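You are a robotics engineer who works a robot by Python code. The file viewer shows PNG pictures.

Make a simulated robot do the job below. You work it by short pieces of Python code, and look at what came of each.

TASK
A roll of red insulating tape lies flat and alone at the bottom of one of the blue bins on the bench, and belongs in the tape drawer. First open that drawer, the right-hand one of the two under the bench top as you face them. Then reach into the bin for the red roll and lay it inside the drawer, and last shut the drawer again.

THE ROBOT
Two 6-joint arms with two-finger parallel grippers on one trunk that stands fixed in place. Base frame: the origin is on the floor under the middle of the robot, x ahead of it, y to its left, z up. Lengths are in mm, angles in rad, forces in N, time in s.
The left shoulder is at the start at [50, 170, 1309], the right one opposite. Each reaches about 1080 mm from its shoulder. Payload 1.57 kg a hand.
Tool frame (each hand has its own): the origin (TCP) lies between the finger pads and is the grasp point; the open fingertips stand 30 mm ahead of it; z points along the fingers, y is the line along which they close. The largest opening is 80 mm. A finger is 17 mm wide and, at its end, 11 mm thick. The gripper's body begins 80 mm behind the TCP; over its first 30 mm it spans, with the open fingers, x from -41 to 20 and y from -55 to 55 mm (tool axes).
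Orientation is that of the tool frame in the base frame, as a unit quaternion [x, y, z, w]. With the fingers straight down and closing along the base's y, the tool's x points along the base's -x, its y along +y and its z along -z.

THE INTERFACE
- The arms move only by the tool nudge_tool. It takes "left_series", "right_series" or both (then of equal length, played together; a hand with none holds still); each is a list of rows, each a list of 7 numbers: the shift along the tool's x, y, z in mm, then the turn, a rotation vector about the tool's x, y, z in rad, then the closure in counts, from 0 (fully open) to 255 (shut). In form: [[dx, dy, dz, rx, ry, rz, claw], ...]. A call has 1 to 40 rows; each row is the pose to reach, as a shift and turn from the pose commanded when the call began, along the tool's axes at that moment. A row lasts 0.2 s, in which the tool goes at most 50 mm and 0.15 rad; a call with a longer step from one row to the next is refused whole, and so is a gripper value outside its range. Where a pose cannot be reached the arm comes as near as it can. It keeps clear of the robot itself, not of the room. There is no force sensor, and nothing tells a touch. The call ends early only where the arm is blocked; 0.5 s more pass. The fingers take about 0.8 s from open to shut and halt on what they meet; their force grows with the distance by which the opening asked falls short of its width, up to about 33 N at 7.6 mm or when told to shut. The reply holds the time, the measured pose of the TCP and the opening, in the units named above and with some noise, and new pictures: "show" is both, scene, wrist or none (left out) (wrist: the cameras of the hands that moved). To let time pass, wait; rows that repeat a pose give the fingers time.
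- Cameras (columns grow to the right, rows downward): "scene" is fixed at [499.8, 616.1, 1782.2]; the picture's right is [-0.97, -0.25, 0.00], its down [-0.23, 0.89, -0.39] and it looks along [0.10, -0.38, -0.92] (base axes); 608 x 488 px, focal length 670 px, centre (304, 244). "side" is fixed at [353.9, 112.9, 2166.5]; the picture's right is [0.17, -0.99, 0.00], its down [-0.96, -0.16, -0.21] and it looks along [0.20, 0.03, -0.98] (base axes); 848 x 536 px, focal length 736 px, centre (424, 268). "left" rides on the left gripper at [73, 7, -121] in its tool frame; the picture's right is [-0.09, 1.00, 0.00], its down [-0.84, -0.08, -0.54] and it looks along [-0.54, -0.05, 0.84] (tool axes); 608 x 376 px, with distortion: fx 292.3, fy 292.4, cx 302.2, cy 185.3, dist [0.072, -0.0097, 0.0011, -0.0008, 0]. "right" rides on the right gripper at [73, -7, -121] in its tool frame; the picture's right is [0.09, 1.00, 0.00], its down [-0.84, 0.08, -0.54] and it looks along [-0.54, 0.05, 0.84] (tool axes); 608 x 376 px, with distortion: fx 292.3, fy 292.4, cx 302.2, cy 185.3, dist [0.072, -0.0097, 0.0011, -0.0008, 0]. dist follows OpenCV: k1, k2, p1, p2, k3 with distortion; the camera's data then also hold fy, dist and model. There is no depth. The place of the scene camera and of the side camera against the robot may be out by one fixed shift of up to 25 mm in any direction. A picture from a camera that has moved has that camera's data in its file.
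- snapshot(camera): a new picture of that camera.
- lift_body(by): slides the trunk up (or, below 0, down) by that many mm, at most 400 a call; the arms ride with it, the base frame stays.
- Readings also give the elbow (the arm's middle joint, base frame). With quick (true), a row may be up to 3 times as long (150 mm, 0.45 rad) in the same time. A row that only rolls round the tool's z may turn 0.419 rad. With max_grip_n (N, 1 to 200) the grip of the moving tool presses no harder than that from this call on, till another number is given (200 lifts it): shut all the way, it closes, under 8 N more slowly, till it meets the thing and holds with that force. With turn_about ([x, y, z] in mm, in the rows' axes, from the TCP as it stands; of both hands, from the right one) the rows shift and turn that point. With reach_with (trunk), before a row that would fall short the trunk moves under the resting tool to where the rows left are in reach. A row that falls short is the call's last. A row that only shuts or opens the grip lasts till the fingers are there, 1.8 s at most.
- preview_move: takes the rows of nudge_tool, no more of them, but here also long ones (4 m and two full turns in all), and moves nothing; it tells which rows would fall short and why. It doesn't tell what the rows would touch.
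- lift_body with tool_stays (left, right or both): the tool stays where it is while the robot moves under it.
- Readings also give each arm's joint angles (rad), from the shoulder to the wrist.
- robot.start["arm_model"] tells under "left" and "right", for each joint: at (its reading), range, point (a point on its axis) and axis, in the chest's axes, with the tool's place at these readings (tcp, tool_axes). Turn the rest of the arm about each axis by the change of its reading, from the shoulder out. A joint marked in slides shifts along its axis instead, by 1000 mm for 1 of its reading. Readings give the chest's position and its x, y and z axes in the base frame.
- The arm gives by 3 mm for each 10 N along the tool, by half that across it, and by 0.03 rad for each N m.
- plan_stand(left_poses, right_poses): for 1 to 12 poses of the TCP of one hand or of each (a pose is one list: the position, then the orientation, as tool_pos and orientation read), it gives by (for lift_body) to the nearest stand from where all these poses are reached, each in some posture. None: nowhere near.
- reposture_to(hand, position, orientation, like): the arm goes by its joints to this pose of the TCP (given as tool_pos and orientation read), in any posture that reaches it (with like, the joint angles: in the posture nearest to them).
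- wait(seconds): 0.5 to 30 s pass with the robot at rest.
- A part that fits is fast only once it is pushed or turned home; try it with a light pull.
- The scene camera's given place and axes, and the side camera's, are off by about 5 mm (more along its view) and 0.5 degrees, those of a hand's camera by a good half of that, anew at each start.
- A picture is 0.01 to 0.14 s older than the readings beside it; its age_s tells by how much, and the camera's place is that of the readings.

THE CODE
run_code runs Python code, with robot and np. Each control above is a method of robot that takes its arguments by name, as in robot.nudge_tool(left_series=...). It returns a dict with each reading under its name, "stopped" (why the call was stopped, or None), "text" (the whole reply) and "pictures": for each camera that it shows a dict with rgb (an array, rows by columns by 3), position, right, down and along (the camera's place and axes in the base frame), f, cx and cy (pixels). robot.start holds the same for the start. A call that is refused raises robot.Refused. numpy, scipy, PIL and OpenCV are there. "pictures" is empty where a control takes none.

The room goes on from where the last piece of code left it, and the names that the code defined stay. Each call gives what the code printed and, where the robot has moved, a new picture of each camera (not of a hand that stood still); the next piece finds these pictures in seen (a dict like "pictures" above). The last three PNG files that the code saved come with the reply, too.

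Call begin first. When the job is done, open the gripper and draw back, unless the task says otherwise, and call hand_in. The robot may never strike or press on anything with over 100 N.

Request:
begin()

```text
The code runs in /workdir/runs/start0.
time_s: 0.0
left_tool_pos: [792.6, 170.8, 1087.9]
left_orientation: [0.001, 1.0, -0.001, 0.0]
left_opening: 79.9
left_joint angles: [0.0, 0.0, 0.138, 0.204, 0.0, -1.569, 0.0]
left_elbow: [693.3, 169.5, 1308.3]
right_tool_pos: [719.8, -37.8, 1087.1]
right_orientation: [0.0, 1.0, 0.0, 0.0]
right_opening: 79.7
right_joint angles: [-0.195, 0.0, 0.126, 0.155, 0.0, -1.571, 0.195]
right_elbow: [618.6, -57.0, 1308.9]
trunk travel left (down, up): [-814.0, 156.0]
chest position: [2.1, 0.9, 1308.0]
chest axes: [[1.0, 0.0, -0.0017], [0.0, 1.0, -0.0002], [0.0017, 0.0002, 1.0]]
at 0 s; pictures: scene, right, left, side
```

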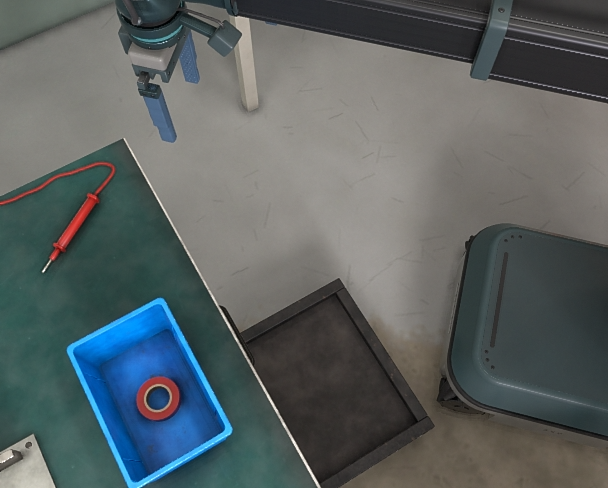

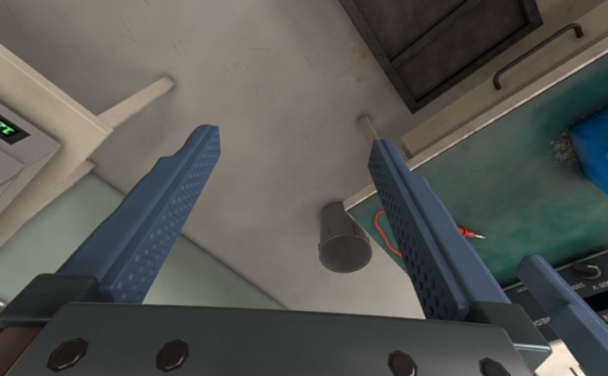

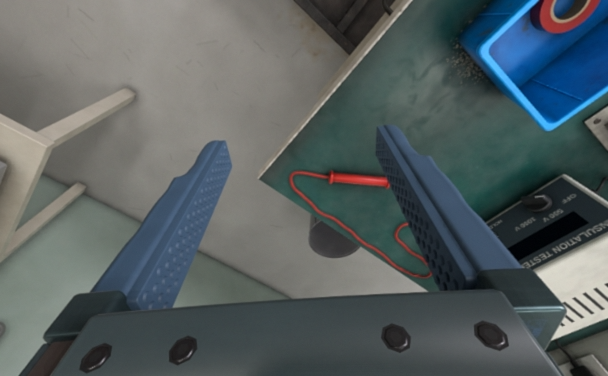

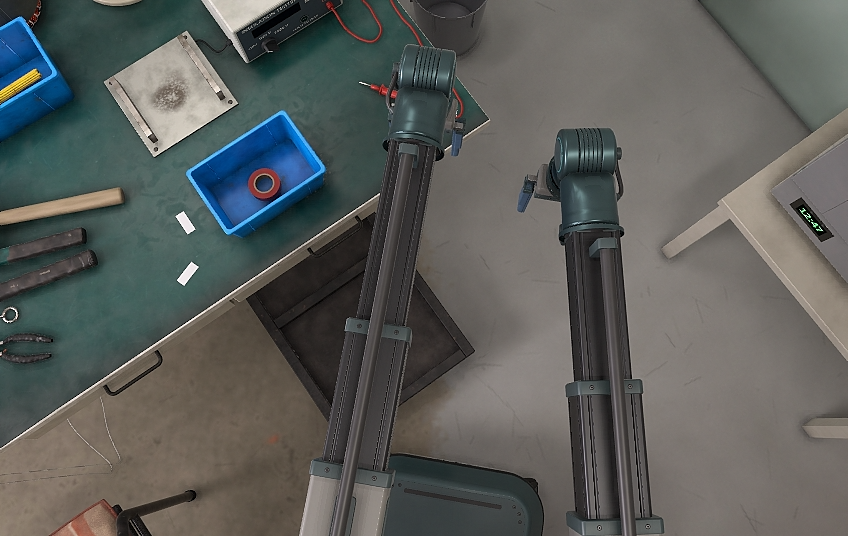

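```python
import json
print(robot.start.keys())
print(json.dumps(robot.start['arm_model'],indent=0,default=str)[:5000])
for k,p in robot.start['pictures'].items():
    print(k,{kk:(vv if kk!='rgb' else vv.shape) for kk,vv in p.items()})
from PIL import Image
def save(p,name,s=2,box=None):
    im=Image.fromarray(p['rgb'].astype(np.uint8))
    if box: im=im.crop(box)
    im=im.resize((int(im.width*s),int(im.height*s)),Image.LANCZOS); im.save(name)
P0=robot.start['pictures']
save(P0['scene'],'a.png'); save(P0['side'],'b.png'); save(P0['right'],'c.png')
```

```text
dict_keys(['stopped', 'text', 'time_s', 'left_tool_pos', 'left_orientation', 'left_opening', 'left_joint angles', 'left_elbow', 'right_tool_pos', 'right_orientation', 'right_opening', 'right_joint angles', 'right_elbow', 'trunk travel left (down, up)', 'chest position', 'chest axes', 'pictures', 'arm_model'])
{
"left": {
"at": [
0.00017,
0.0,
0.13753,
0.2042,
0.00087,
-1.56992,
-0.00052
],
"range": [
[
-1.8675,
1.8675
],
[
0.0,
0.0
],
[
0.0,
0.24435
],
[
0.0,
0.24435
],
[
-2.86234,
2.86234
],
[
-2.00713,
2.00713
],
[
-3.00197,
3.00197
]
],
"point": [
[
48.0,
169.8,
-109.2
],
[
47.8,
169.7,
0.8
],
[
465.3,
169.8,
1.5
],
[
689.5,
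169.9,
1.9
],
[
689.5,
169.9,
1.9
],
[
789.5,
169.9,
2.1
],
[
789.6,
169.9,
-62.9
]
],
"axis": [
[
-0.0017,
-0.0002,
1.0
],
[
0.0,
0.0,
0.0
],
[
1.0,
0.0003,
0.0017
],
[
1.0,
0.0003,
0.0017
],
[
-1.0,
-0.0003,
-0.0017
],
[
0.0003,
-1.0,
0.0006
],
[
-0.0026,
0.0006,
1.0
]
],
"slides": [
false,
false,
true,
true,
false,
false,
false
],
"tcp": [
790.0,
169.8,
-217.9
],
"tool_axes": [
[
-1.0,
0.0002,
-0.0026
],
[
0.0002,
1.0,
-0.0006
],
[
0.0026,
-0.0006,
-1.0
]
]
},
"right": {
"at": [
-0.19478,
0.00017,
0.12531,
0.15586,
-0.00017,
-1.57027,
0.19478
],
"range": [
[
-1.8675,
1.8675
],
[
0.0,
0.0
],
[
0.0,
0.24435
],
[
0.0,
0.24435
],
[
-2.86234,
2.86234
],
[
-2.00713,
2.00713
],
[
-3.00197,
3.00197
]
],
"point": [
[
48.0,
-170.2,
-109.2
],
[
47.8,
-170.3,
0.8
],
[
445.4,
-91.9,
1.4
],
[
618.0,
-57.8,
1.7
],
[
618.0,
-57.8,
1.7
],
[
716.1,
-38.5,
1.9
],
[
716.2,
-38.5,
-63.1
]
],
"axis": [
[
0.0017,
0.0002,
-1.0
],
[
0.0,
0.0,
0.0
],
[
0.9811,
0.1935,
0.0017
],
[
0.9811,
0.1935,
0.0017
],
[
0.9811,
0.1935,
0.0017
],
[
0.1935,
-0.9811,
0.0003
],
[
0.0023,
0.0001,
-1.0
]
],
"slides": [
false,
false,
true,
true,
false,
false,
false
],
"tcp": [
716.6,
-38.5,
-218.1
],
"tool_axes": [
[
-1.0,
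0.0,
-0.0023
],
[
0.0,
1.0,
0.0001
],
[
0.0023,
0.0001,
-1.0
]
]
}
}
scene {'position': array([ 499.8,  616.1, 1782.2]), 'right': array([-0.9681, -0.2507,  0.    ]), 'down': array([-0.2305,  0.8899, -0.3936]), 'along': array([ 0.0987, -0.3811, -0.9193]), 'f': 670.4, 'cx': 304.0, 'cy': 244.0, 'age_s': 0.053, 'rgb': (488, 608, 3)}
right {'position': array([ 648. ,  -43.4, 1206.7]), 'right': array([-9.220e-02,  9.957e-01,  9.000e-04]), 'down': array([0.8378, 0.077 , 0.5406]), 'along': array([ 0.5382,  0.0506, -0.8412]), 'f': 292.3, 'cx': 302.2, 'cy': 185.3, 'fy': 292.4, 'dist': array([ 0.072 , -0.0097,  0.0011, -0.0008,  0.    ]), 'model': 'radial', 'age_s': 0.029, 'rgb': (376, 608, 3)}
left {'position': array([ 722. ,  178.2, 1210.8]), 'right': array([ 0.0926,  0.9957, -0.0013]), 'down': array([ 0.8376, -0.0771,  0.5409]), 'along': array([ 0.5384, -0.0512, -0.8411]), 'f': 292.3, 'cx': 302.2, 'cy': 185.3, 'fy': 292.4, 'dist': array([ 0.072 , -0.0097,  0.0011, -0.0008,  0.    ]), 'model': 'radial', 'age_s': 0.041, 'rgb': (376, 608, 3)}
side {'position': array([ 353.9,  112.9, 2166.5]), 'right': array([ 0.1682, -0.9858,  0.    ]), 'down': array([-0.9643, -0.1645, -0.2075]), 'along': array([ 0.2046,  0.0349, -0.9782]), 'f': 736.3, 'cx': 424.0, 'cy': 268.0, 'age_s': 0.032, 'rgb': (536, 848, 3)}
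at 0 s; pictures: a.png, b.png, c.png
```

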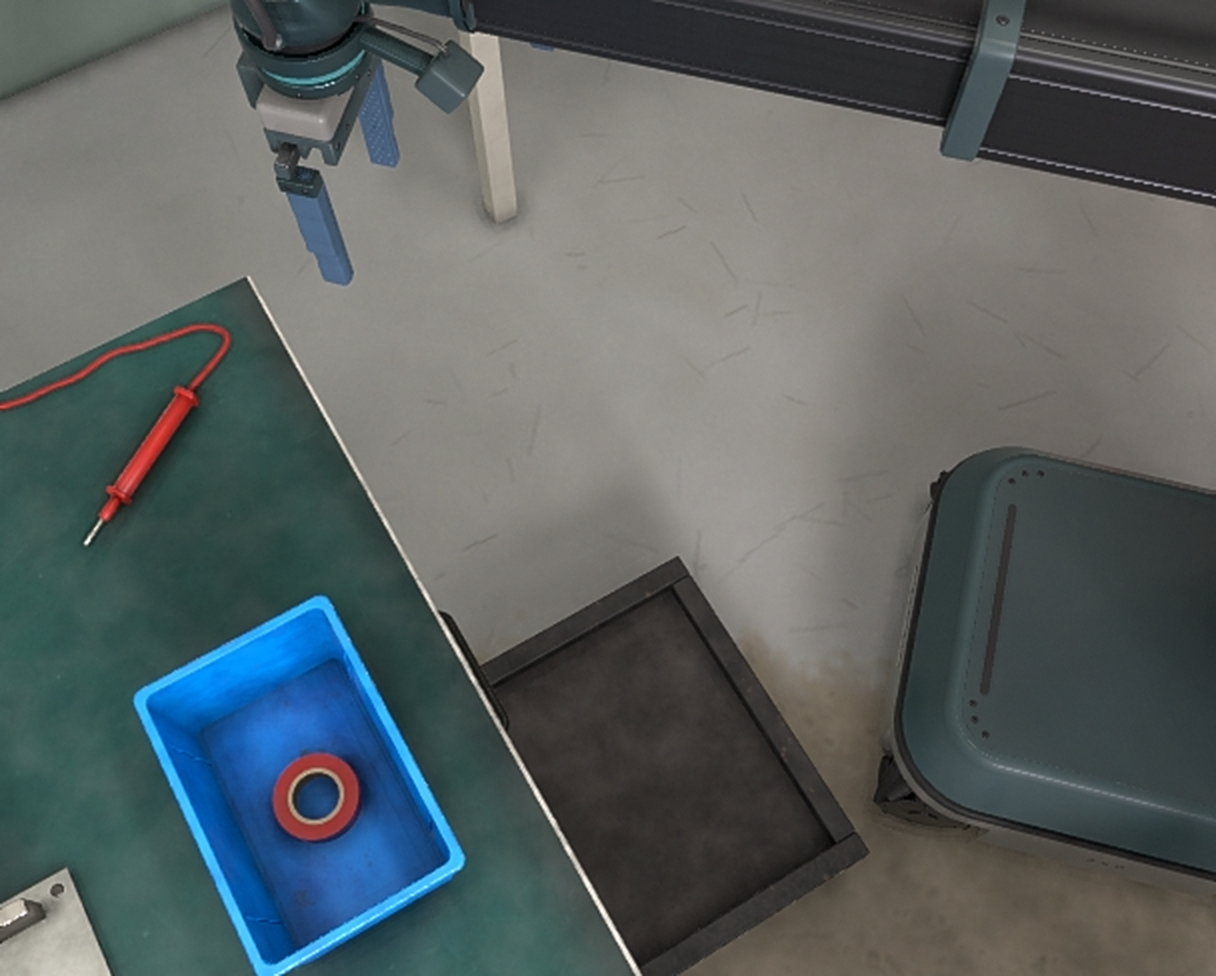

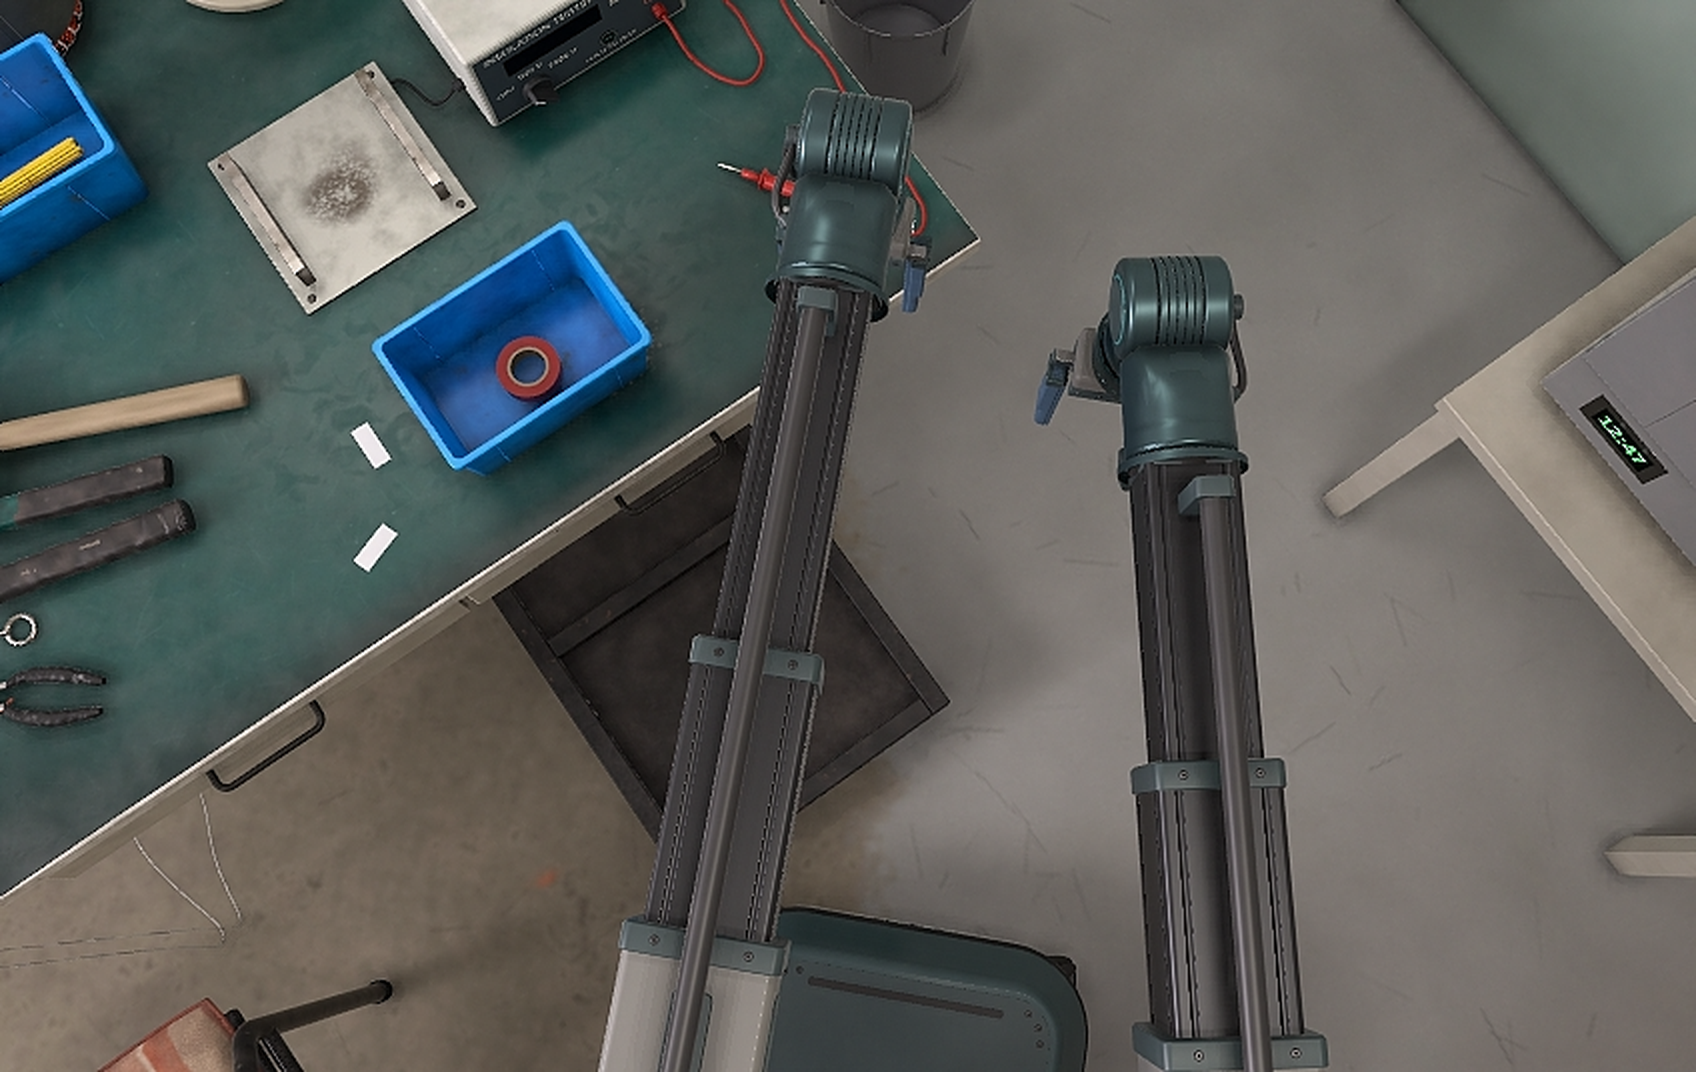

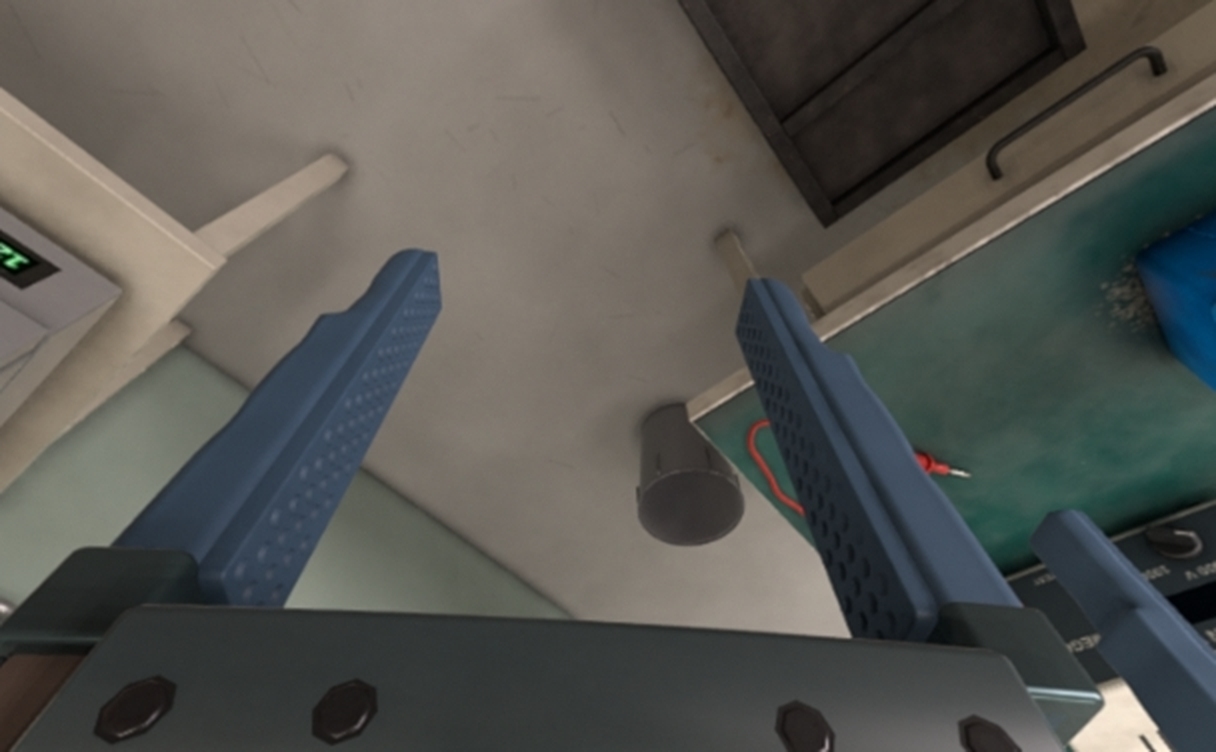

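```python
import cv2
from scipy.spatial.transform import Rotation as Rot
np.set_printoptions(precision=3,suppress=True)
def ray(p,u,v):
    if 'dist' in p:
        K=np.array([[p['f'],0,p['cx']],[0,p.get('fy',p['f']),p['cy']],[0,0,1]])
        x,y=cv2.undistortPoints(np.array([[[u,v]]],float),K,np.array(p['dist']))[0,0]
    else:
        x,y=(u-p['cx'])/p['f'],(v-p['cy'])/p['f']
    d=np.array(p['along'])+x*np.array(p['right'])+y*np.array(p['down'])
    return np.array(p['position'],float),d/np.linalg.norm(d)
def proj(p,X):
    d=np.array(X,float)-p['position']
    c=np.array([d@p['right'],d@p['down'],d@p['along']])
    if 'dist' in p:
        K=np.array([[p['f'],0,p['cx']],[0,p.get('fy',p['f']),p['cy']],[0,0,1]])
        return cv2.projectPoints(c.reshape(1,3),np.zeros(3),np.zeros(3),K,np.array(p['dist']))[0].ravel()
    return np.array([p['cx']+p['f']*c[0]/c[2],p['cy']+p['f']*c[1]/c[2]])
def tri(obs):
    A=np.zeros((3,3));b=np.zeros(3);rs=[]
    for p,u,v in obs:
        o,d=ray(p,u,v);M=np.eye(3)-np.outer(d,d);A+=M;b+=M@o;rs.append((o,M))
    X=np.linalg.solve(A,b)
    return X,np.array([np.linalg.norm(M@(X-o)) for o,M in rs])
def atz(p,u,v,z):
    o,d=ray(p,u,v);return o+d*(z-o[2])/d[2]
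S,D,L,R=P0['scene'],P0['side'],P0['left'],P0['right']
print('corner all',tri([(S,124,138.5),(D,489.5,120),(R,344,204),(L,259,179)]))
print('corner wrist',tri([(R,344,204),(L,259,179)]))
print('corner fixed',tri([(S,124,138.5),(D,489.5,120)]))
print('probe tip',tri([(S,43,272),(D,359.5,82.5)]),tri([(S,43,272),(D,359.5,82.5),(R,485,237)]))
print('roll',tri([(S,158,398),(D,264,183)]),tri([(S,158,398),(D,264,183),(L,566,4)]))
for n,a,b in [('b1',(162,298),(283,110.5)),('b2',(67,349),(186,173.5))]: pass
for n,a,b in [('near-right',(162,298),(326,170)),('far-right',(67,349),(283,110.5)),('near-left',(232,432),(229,235))]:
    print(n,tri([(S,*a),(D,*b)]))
print('handle R corner',tri([(D,361,224),(R,495,80)]))
print('handle L corner',tri([(D,315,256),(R,577,25)]))
save(P0['left'],'a.png',2); save(P0['side'],'b.png',5,(220,170,420,320));save(P0['right'],'c.png',4,(380,0,608,180))
```

```text
corner all (array([978.485,  74.54 , 755.497]), array([ 5.935,  8.762,  8.512, 12.138]))
corner wrist (array([995.352,  71.4  , 735.706]), array([7.936, 7.936]))
corner fixed (array([965.106,  83.57 , 776.851]), array([2.033, 2.033]))
probe tip (array([995.911, 354.667, 789.388]), array([1.54, 1.54])) (array([1008.074,  351.787,  769.787]), array([4.491, 6.649, 6.472]))
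roll (array([751.797, 497.015, 799.526]), array([2.224, 2.224])) (array([762.995, 498.309, 771.879]), array([7.719, 6.311, 7.558]))
near-right (array([775.85 , 369.588, 868.579]), array([1.986, 1.986]))
far-right (array([879.411, 473.111, 866.433]), array([1.543, 1.543]))
near-left (array([625.583, 522.032, 860.681]), array([2.265, 2.265]))
handle R corner (array([747.661, 317.007, 642.92 ]), array([2.736, 2.736]))
handle L corner (array([658.572, 398.388, 651.803]), array([1.051, 1.051]))
at 0 s; pictures: a.png, b.png, c.png
```

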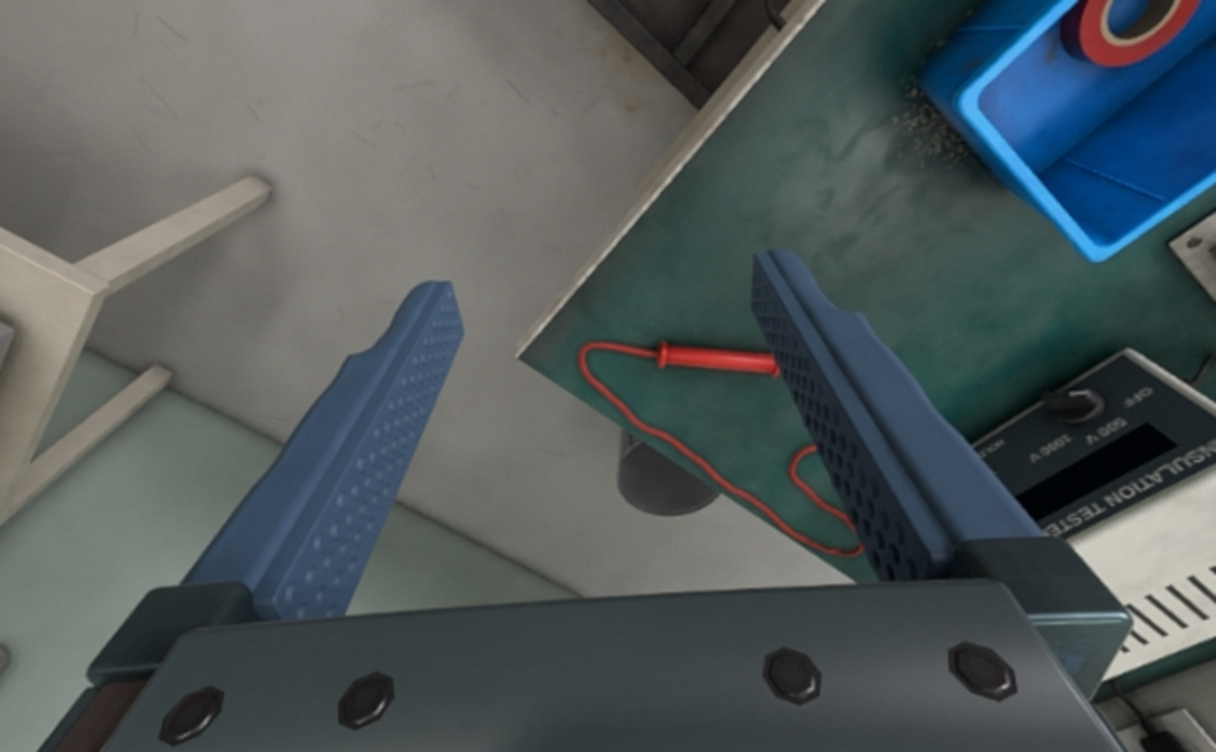

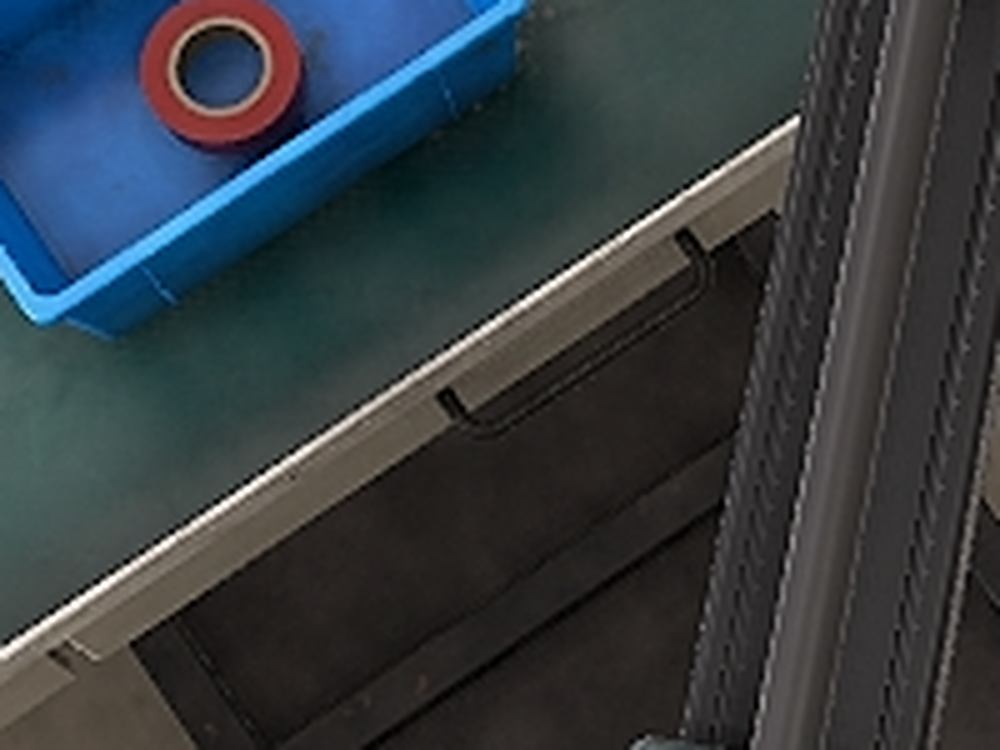

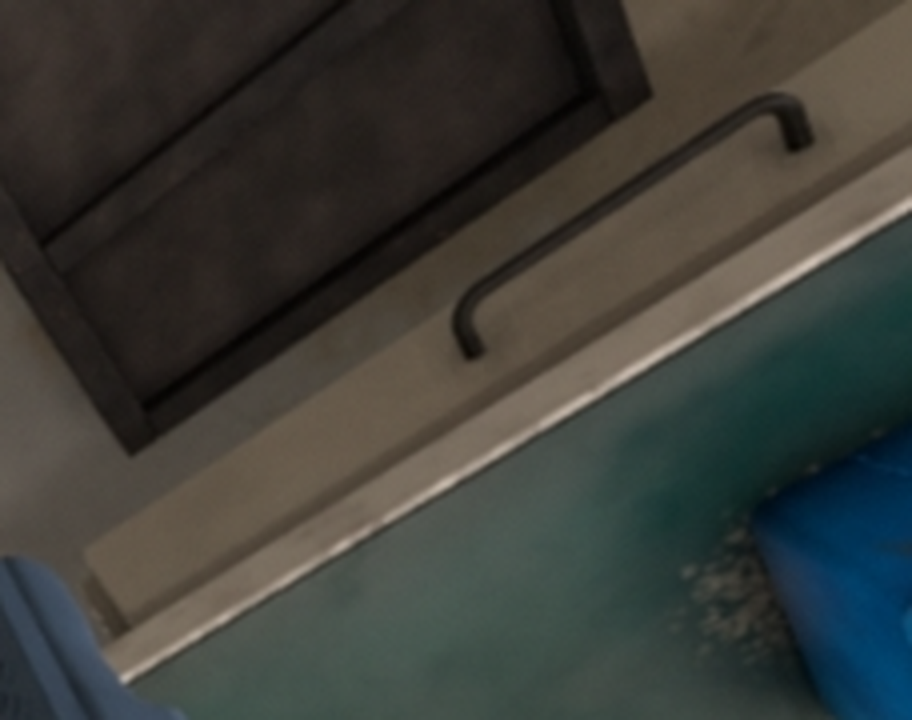

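```python
print('corner wrist',tri([(R,345.5,210),(L,259,179)]))
print('bin far-right',tri([(L,549,129),(S,67,349)]), tri([(L,549,129),(D,283,110.5)]))
for uv in [(489.5,120),(380,196),(232,296),(0,447)]: print('edge',atz(D,*uv,777))
for uv in [(124,138.5),(220,306),(320,487)]: print('edgeS',atz(S,*uv,777))
print('table corner',tri([(R,112,131),(L,53,146)]),tri([(R,112,131),(D,719,201)]))
for uv in [(719,201),(848,360)]: print('table',atz(D,*uv,750))
print('legs',atz(D,666,256,0),atz(D,806,428,0))
print('box',tri([(S,340,279),(D,416,270)]),tri([(S,434,426),(D,474,352)]))
print('box far',tri([(R,413,113),(L,351,54)]))
print('chair',atz(D,104,500,450),atz(D,50,535,450),atz(D,192,495,0),atz(D,120,515,450))
print('left handle',atz(D,160,360,670),atz(D,110,394,670))
print('base',atz(S,470,240,250),atz(S,445,400,250))
r=robot.preview_move(left_series=[[0,0,-100,0,0,0,0]]);print(r['text'])
r=robot.preview_move(left_series=[[0,0,30,0,0,0,0]]);print(r['text'])
r=robot.preview_move(left_series=[[0,0,300,0,0,0,0]]);print(r['text'])
r=robot.preview_move(left_series=[[300,0,0,0,0,0,0]]);print(r['text'])
```

```text
corner wrist (array([992.185,  73.309, 751.051]), array([2.724, 2.724]))
bin far-right (array([890.218, 470.086, 851.503]), array([5.851, 5.851])) (array([897.091, 480.474, 839.745]), array([4.863, 4.863]))
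edge [967.262  83.626 777.   ]
edge [772.884 272.309 777.   ]
edge [528.726 515.487 777.   ]
edge [182.771 872.842 777.   ]
edgeS [962.801  84.013 777.   ]
edgeS [708.775 334.863 777.   ]
edgeS [492.271 555.028 777.   ]
table corner (array([1004.199, -511.684,  469.473]), array([6.577, 6.577])) (array([ 976.319, -482.471,  510.445]), array([1.413, 1.413]))
table [ 885.076 -396.655  750.   ]
table [ 609.19 -667.67  750.  ]
legs [ 966.408 -523.664    0.   ] [ 528.185 -971.714    0.   ]
box (array([592.575, 200.356, 727.793]), array([58.521, 58.521])) (array([420.361, 217.416, 619.523]), array([206.286, 206.286]))
box far (array([863.211, 273.676, 459.385]), array([15.669, 15.669]))
chair [ 70.431 789.745 450.   ] [-21.704 888.471 450.   ] [ 51.035 725.739   0.   ] [ 45.38  746.432 450.   ]
left handle [389.376 661.056 670.   ] [306.443 743.487 670.   ]
base [ 266.467 -133.308  250.   ] [259.487 272.415 250.   ]
left hand would fall short: row 1 (row 1: the arm can't take that pose from this posture; short by 100.0 mm and 0.0 rad; the last pose is in reach with the trunk moved by 100.0 mm; with reach_with the robot looks for a place from which the rows are in reach)
left hand would fall short: row 1 (row 1: the arm can't take that pose from this posture; short by 30.0 mm and 0.0 rad; no clear posture reaches the last pose from here; with reach_with the robot looks for a place from which the rows are in reach)
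left hand would fall short: row 1 (row 1: the arm can't take that pose from this posture; short by 300.0 mm and 0.0 rad; the last pose is in reach with the trunk moved by -300.0 mm; with reach_with the robot looks for a place from which the rows are in reach)
every row is in reach
at 0 s; pictures: scene, side
```

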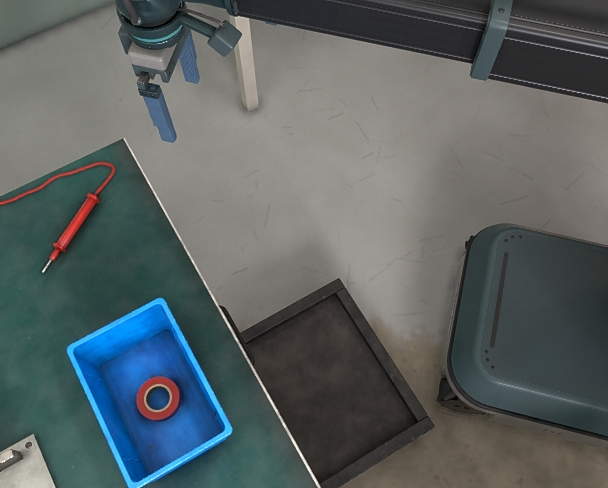

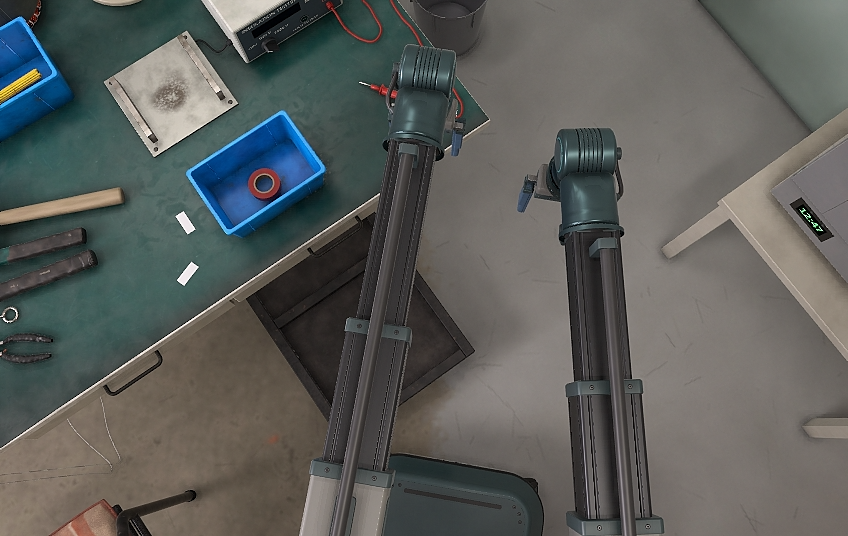

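```python
print('box',tri([(S,340,279),(D,474,352)]))
print('box far R',tri([(R,413,113),(L,351,54)]))
print('box far L', tri([(R,543,24),(D,246,299)]))
def pose(r,h):
    return np.array(r[h+'_tool_pos'],float),Rot.from_quat(r[h+'_orientation'])
for h in ['left','right']:
    p,Q=pose(robot.start,h)
    for s in (1,-1):
        X=p+Q.apply([0,s*45,30]);print(h,s,X,proj(S,X),proj(D,X),proj(P0[h],X))
save(S,'a.png',5,(110,0,260,160));save(D,'b.png',5,(420,100,600,240))
```

```text
box (array([563.466,  11.532, 152.369]), array([3.615, 3.615]))
box far R (array([863.211, 273.676, 459.385]), array([15.669, 15.669]))
box far L (array([636.645, 655.396, 193.142]), array([36.859, 36.859]))
left 1 [ 792.69  215.74 1057.81] [159.087 134.295] [406.763 136.735] [380.909 138.142]
left -1 [ 792.51  125.74 1057.99] [181.987  77.61 ] [462.313 145.727] [223.062 151.324]
right 1 [ 719.8    7.2 1057.1] [260.054  20.251] [529.533 200.985] [378.899 155.732]
right -1 [ 719.8  -82.8 1057.1] [277.478 -27.954] [586.465 210.255] [218.849 142.275]
at 0 s; pictures: a.png, b.png
```

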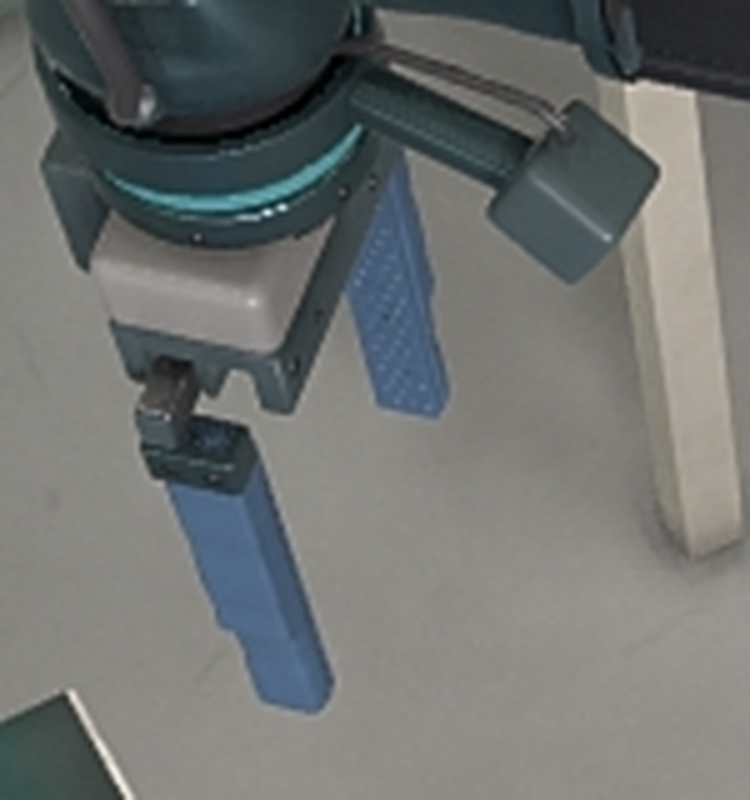

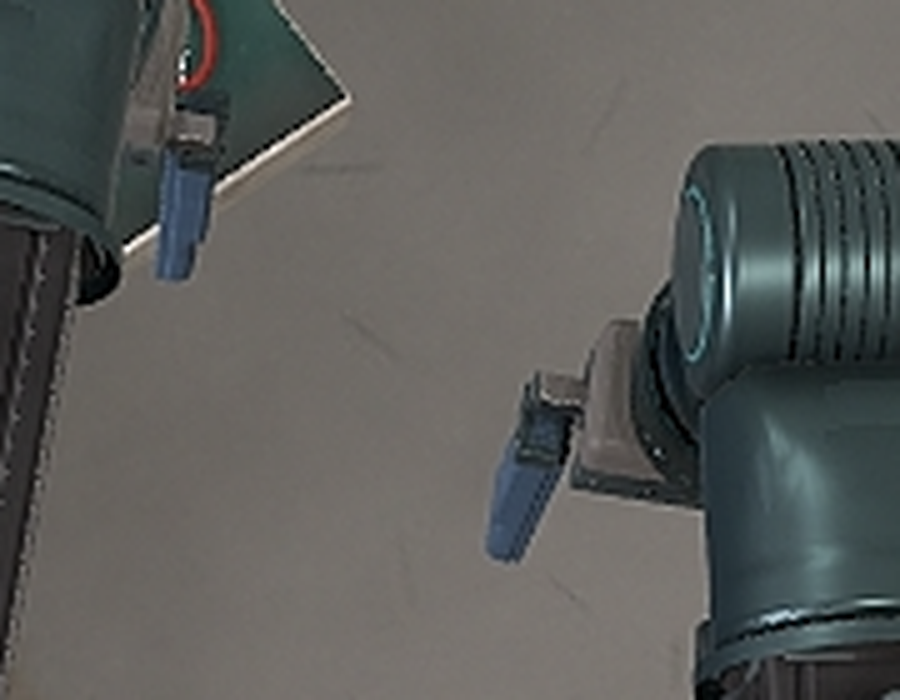

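```python
from scipy.spatial.transform import Slerp
state=dict(robot.start)
def upd(r):
    global state
    state=r; return r
def brief(r):
    print('t',r['time_s'],'stopped',r['stopped'],'chest',r['chest position'])
    for h in ['left','right']:
        print(h,r[h+'_tool_pos'],r[h+'_orientation'],'open',r[h+'_opening'],'q',r[h+'_joint angles'])
LT=220.0
def wrist(h):
    p,Q=pose(state,h);return p-Q.apply([0,0,LT])
SH={'left':np.array([50.,170.]),'right':np.array([50.,-170.])}
claw={'left':0,'right':0}
def rows_from(h,poses,c=None):
    p0,Q0=pose(state,h);out=[]
    for i,(p,Q) in enumerate(poses):
        cc=claw[h] if c is None else c
        out.append([*map(float,Q0.inv().apply(p-p0)),*map(float,(Q0.inv()*Q).as_rotvec()),cc])
    return out
def wpath(h,Wxy,Q1=None,step=30,astep=0.1,polar=False,ease=True):
    p0,Q0=pose(state,h);W0=wrist(h)
    if Q1 is None:Q1=Q0
    Wxy=np.array(Wxy[:2],float)
    sl=Slerp([0,1],Rot.concatenate([Q0,Q1]))
    def at(s):
        if polar:
            a=W0[:2]-SH[h];b=Wxy-SH[h]
            rr=np.linalg.norm(a)*(1-s)+np.linalg.norm(b)*s
            an=np.arctan2(a[1],a[0])*(1-s)+np.arctan2(b[1],b[0])*s
            xy=SH[h]+rr*np.array([np.cos(an),np.sin(an)])
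        else: xy=W0[:2]*(1-s)+Wxy*s
        Q=sl(s);return np.array([*xy,W0[2]])+Q.apply([0,0,LT]),Q
    ps=np.array([at(s)[0] for s in np.linspace(0,1,30)])
    Ln=np.linalg.norm(np.diff(ps,axis=0),axis=1).sum()
    n=int(max(2,np.ceil(Ln/step),np.ceil((Q0.inv()*Q1).magnitude()/astep)))
    n=min(n,40)
    ss=np.linspace(0,1,n+1)[1:]
    if ease: ss=0.6*ss+0.4*(0.5-0.5*np.cos(np.pi*ss))
    return [at(s) for s in ss]
def go(h,poses,c=None,show='none',check=True,**kw):
    rows=rows_from(h,poses,c)
    if check:
        t=robot.preview_move(**{h+'_series':rows})['text']
        if 'every row is in reach' not in t:
            print('NOT MOVED:',t);return None
    if c is not None: claw[h]=c
    r=upd(robot.nudge_tool(**{h+'_series':rows},show=show,**kw))
    if r['stopped']:print('STOPPED',r['text'])
    return r
def Qdown(yaw): return Rot.from_euler('z',yaw)*Rot.from_quat([0,1,0,0])
def pol(h,r,a): return SH[h]+r*np.array([np.cos(a),np.sin(a)])
r=go('left',wpath('left',pol('left',560,0.6),Qdown(0.6),polar=True),show='both');brief(r);PA=r['pictures']
r=go('left',wpath('left',pol('left',415,1.3),Qdown(1.3),polar=True),show='both');brief(r);PB=r['pictures']
save(PA['left'],'a.png',2)
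```

```text
t 3.4 stopped None chest [0.8, 1.5, 1307.8]
left [513.0, 485.3, 1087.5] [-0.295, 0.956, -0.002, -0.001] open 79.9 q [0.599, 0.0, 0.049, 0.108, 0.002, -1.571, -0.002]
right [719.8, -37.3, 1087.5] [0.0, 1.0, -0.001, 0.0] open 79.7 q [-0.194, 0.0, 0.126, 0.157, 0.0, -1.573, 0.194]
t 6.7 stopped None chest [0.5, 1.5, 1307.8]
left [161.1, 568.3, 1087.9] [-0.606, 0.795, 0.002, 0.003] open 79.9 q [1.302, 0.0, 0.002, 0.009, -0.002, -1.564, 0.0]
right [719.7, -37.2, 1089.8] [0.0, 1.0, -0.001, 0.0] open 79.7 q [-0.194, 0.0, 0.126, 0.157, 0.0, -1.573, 0.194]
at 7 s; pictures: scene, left, side, a.png
```

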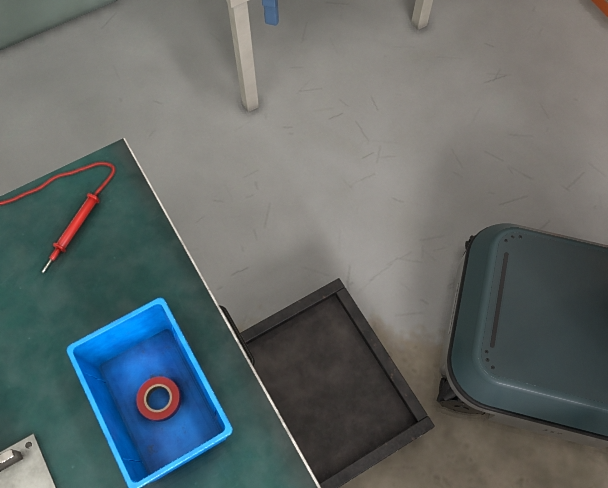

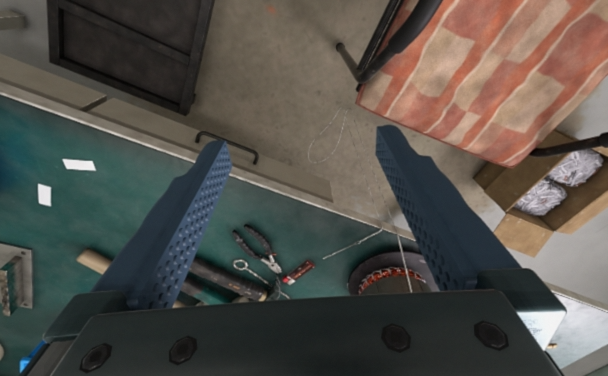

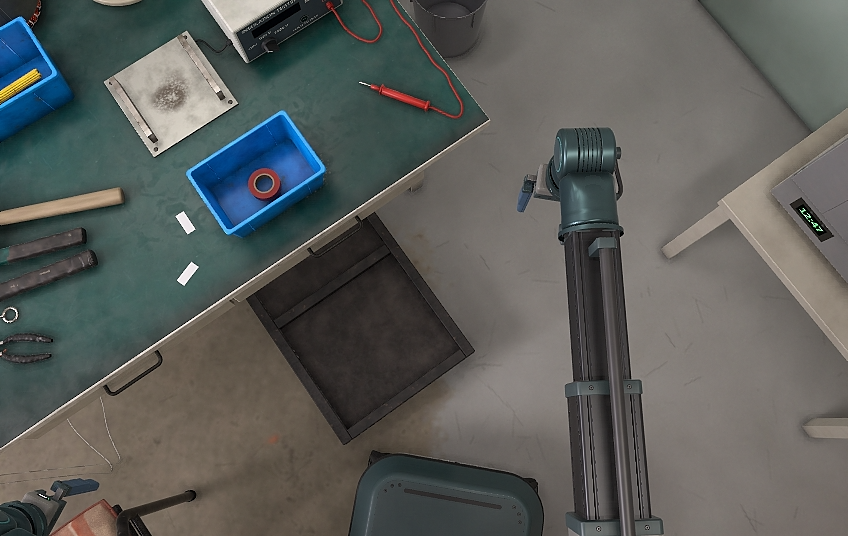

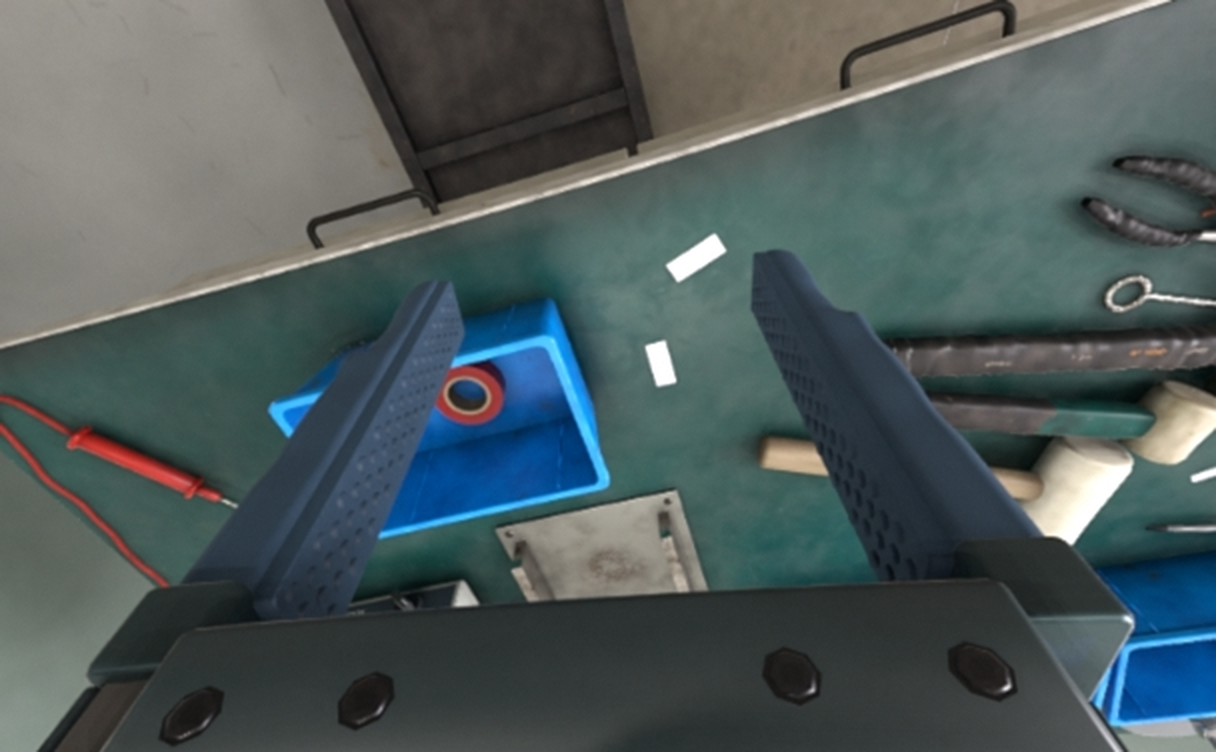

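```python
LA,LB=PA['left'],PB['left'];D2=PB['side']
print('seat corner',tri([(LB,356,103),(D2,103.5,499.5)]))
print('leg foot',tri([(LB,339,46),(D2,192,495)]))
print('arm root',tri([(LB,362,80),(D2,118,511)]))
for z in (450,550,650):print(z,atz(LB,400,45,z),atz(LB,430,8,z),atz(LB,380,25,z))
print('wire low',atz(LB,312,160,0),atz(D2,110,470,0))
print('label1',tri([(LA,348,129),(LB,79,165)]),tri([(LA,348,129),(LB,79,165),(D2,188,273)]))
print('label2',tri([(LA,330.5,181.5),(LB,44.5,195)]))
print('roll',tri([(LA,233,197.5),(L,569,4)]))
print('hR root',tri([(LA,159,122),(R,498,88.5)]))
print('hL root',tri([(LA,218,106),(R,579.5,36)]))
print('hR bend',tri([(LA,156.5,112),(R,496,76)]))
print('hL bend',tri([(LA,211,96.5),(R,576,25)]))
print('probe tip',tri([(LA,119,253),(R,485,237)]))
save(LB,'a.png',2);save(LA,'b.png',6,(130,70,250,140))
```

```text
Traceback (most recent call last):
  File "code6", line 1, in <module>
    LA,LB=PA['left'],PB['left'];D2=PB['side']
                                   ~~^^^^^^^^
KeyError: 'side'
at 7 s; pictures: none, as the robot has not moved
```

```python
LA,LB=PA['left'],PB['left'];D2=robot.snapshot(camera='side')['pictures']['side']
print('seat corner',tri([(LB,356,103),(D2,103.5,499.5)]))
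print('leg foot',tri([(LB,339,46),(D2,192,495)]))
print('arm root',tri([(LB,362,80),(D2,118,511)]))
for z in (450,550,650):print(z,atz(LB,400,45,z),atz(LB,430,8,z),atz(LB,380,25,z))
print('wire low',atz(LB,312,160,0),atz(D2,110,470,0))
print('label1',tri([(LA,348,129),(LB,79,165)]),tri([(LA,348,129),(LB,79,165),(D2,188,273)]))
print('label2',tri([(LA,330.5,181.5),(LB,44.5,195)]))
print('roll',tri([(LA,233,197.5),(L,569,4)]))
print('hR root',tri([(LA,159,122),(R,498,88.5)]))
print('hL root',tri([(LA,218,106),(R,579.5,36)]))
print('hR bend',tri([(LA,156.5,112),(R,496,76)]))
print('hL bend',tri([(LA,211,96.5),(R,576,25)]))
print('probe tip',tri([(LA,119,253),(R,485,237)]))
save(LB,'a.png',2);save(LA,'b.png',6,(130,70,250,140))
```

```text
seat corner (array([100.035, 714.986, 631.116]), array([4.451, 4.451]))
leg foot (array([ 72.724, 683.72 , 150.364]), array([0.843, 0.843]))
arm root (array([ 85.687, 667.264, 665.4  ]), array([7.258, 7.258]))
450 [-41.606 681.963 450.   ] [-113.383  633.995  450.   ] [ -6.719 625.345 450.   ]
550 [-18.314 658.11  550.   ] [-80.64  616.458 550.   ] [ 11.98  608.947 550.   ]
650 [  4.979 634.257 650.   ] [-47.897 598.921 650.   ] [ 30.679 592.548 650.   ]
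wire low [ 319.496 1125.92     0.   ] [ 78.295 971.381   0.   ]
label1 (array([568.233, 601.   , 768.367]), array([0.503, 0.503])) (array([561.17 , 601.549, 778.354]), array([6.138, 2.688, 7.348]))
label2 (array([665.761, 629.121, 767.819]), array([0.423, 0.423]))
roll (array([768.768, 488.686, 786.453]), array([0.62, 0.62]))
hR root (array([758.803, 312.037, 670.066]), array([0.066, 0.066]))
hL root (array([673.873, 397.322, 670.542]), array([0.707, 0.707]))
hR bend (array([741.219, 302.057, 667.071]), array([1.807, 1.807]))
hL bend (array([660.842, 380.581, 674.361]), array([1.885, 1.885]))
probe tip (array([1008.894,  342.925,  776.77 ]), array([0.822, 0.822]))
at 7 s; pictures: a.png, b.png
```

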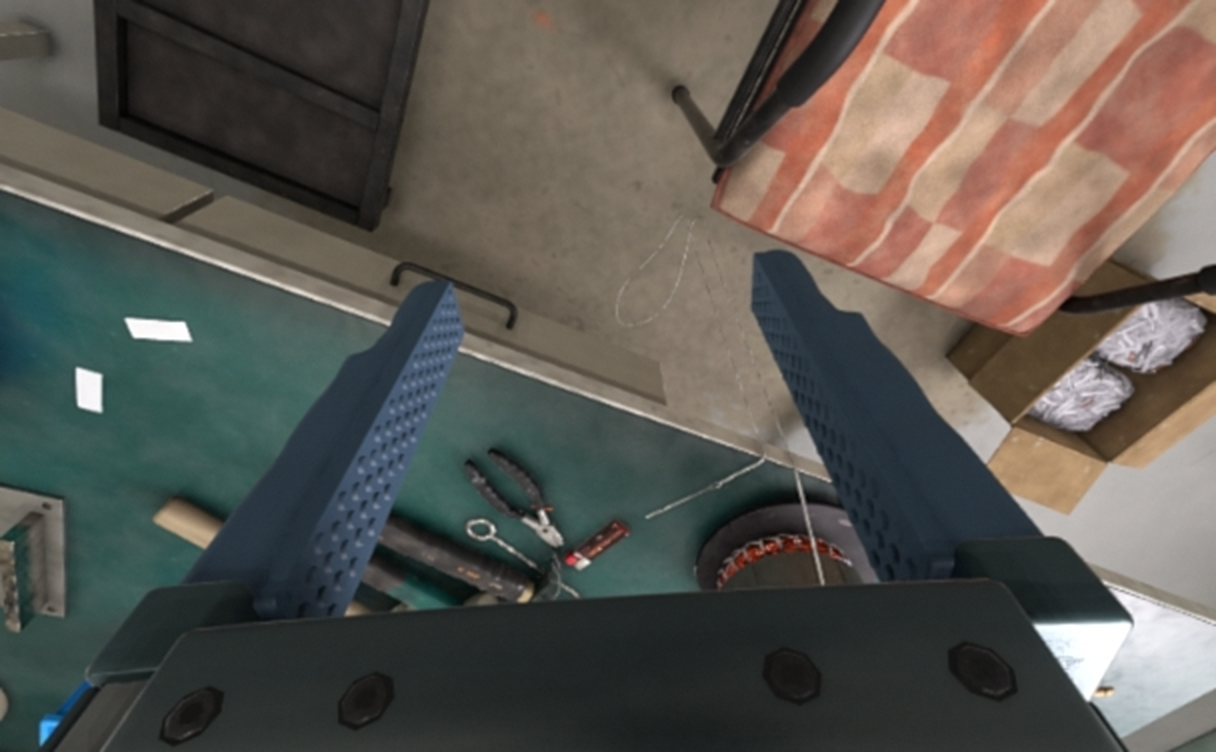

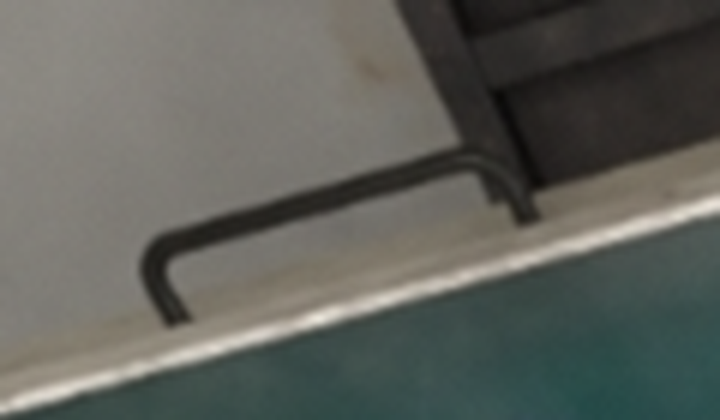

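```python
r=go('left',wpath('left',pol('left',415,1.15),Qdown(1.15),polar=True))
an=np.radians(44.9);n=np.array([np.cos(an),np.sin(an),0]);e=np.array([-n[1],n[0],0]);Z=np.array([0,0,1.])
def Qh(th):
    zt=np.cos(th)*n-np.sin(th)*Z;yt=np.sin(th)*n+np.cos(th)*Z;return Rot.from_matrix(np.c_[np.cross(yt,zt),yt,zt])
TH=np.radians(22)
B=np.array([716.3,354.7,670])-27*n
QH=Qh(TH);print(QH.as_matrix())
Wg=B-QH.apply([0,0,LT+13]);print(Wg)
Wp=Wg-100*n
r=go('right',wpath('right',Wp,QH,polar=True),show='both');brief(r);PC=r['pictures']
```

```text
[[-0.706  0.265  0.657]
 [ 0.708  0.264  0.654]
 [ 0.     0.927 -0.375]]
[544.149 183.149 757.283]
t 11.6 stopped None chest [0.9, 0.7, 1308.5]
left [218.6, 549.6, 1087.6] [-0.546, 0.838, 0.001, -0.002] open 79.9 q [1.152, 0.0, 0.003, 0.01, -0.005, -1.571, 0.003]
right [616.6, 256.0, 1226.6] [0.319, 0.764, 0.518, 0.215] open 79.7 q [-0.588, 0.0, 0.038, 0.066, 0.45, -0.424, 1.084]
at 12 s; pictures: scene, right, left, side
```

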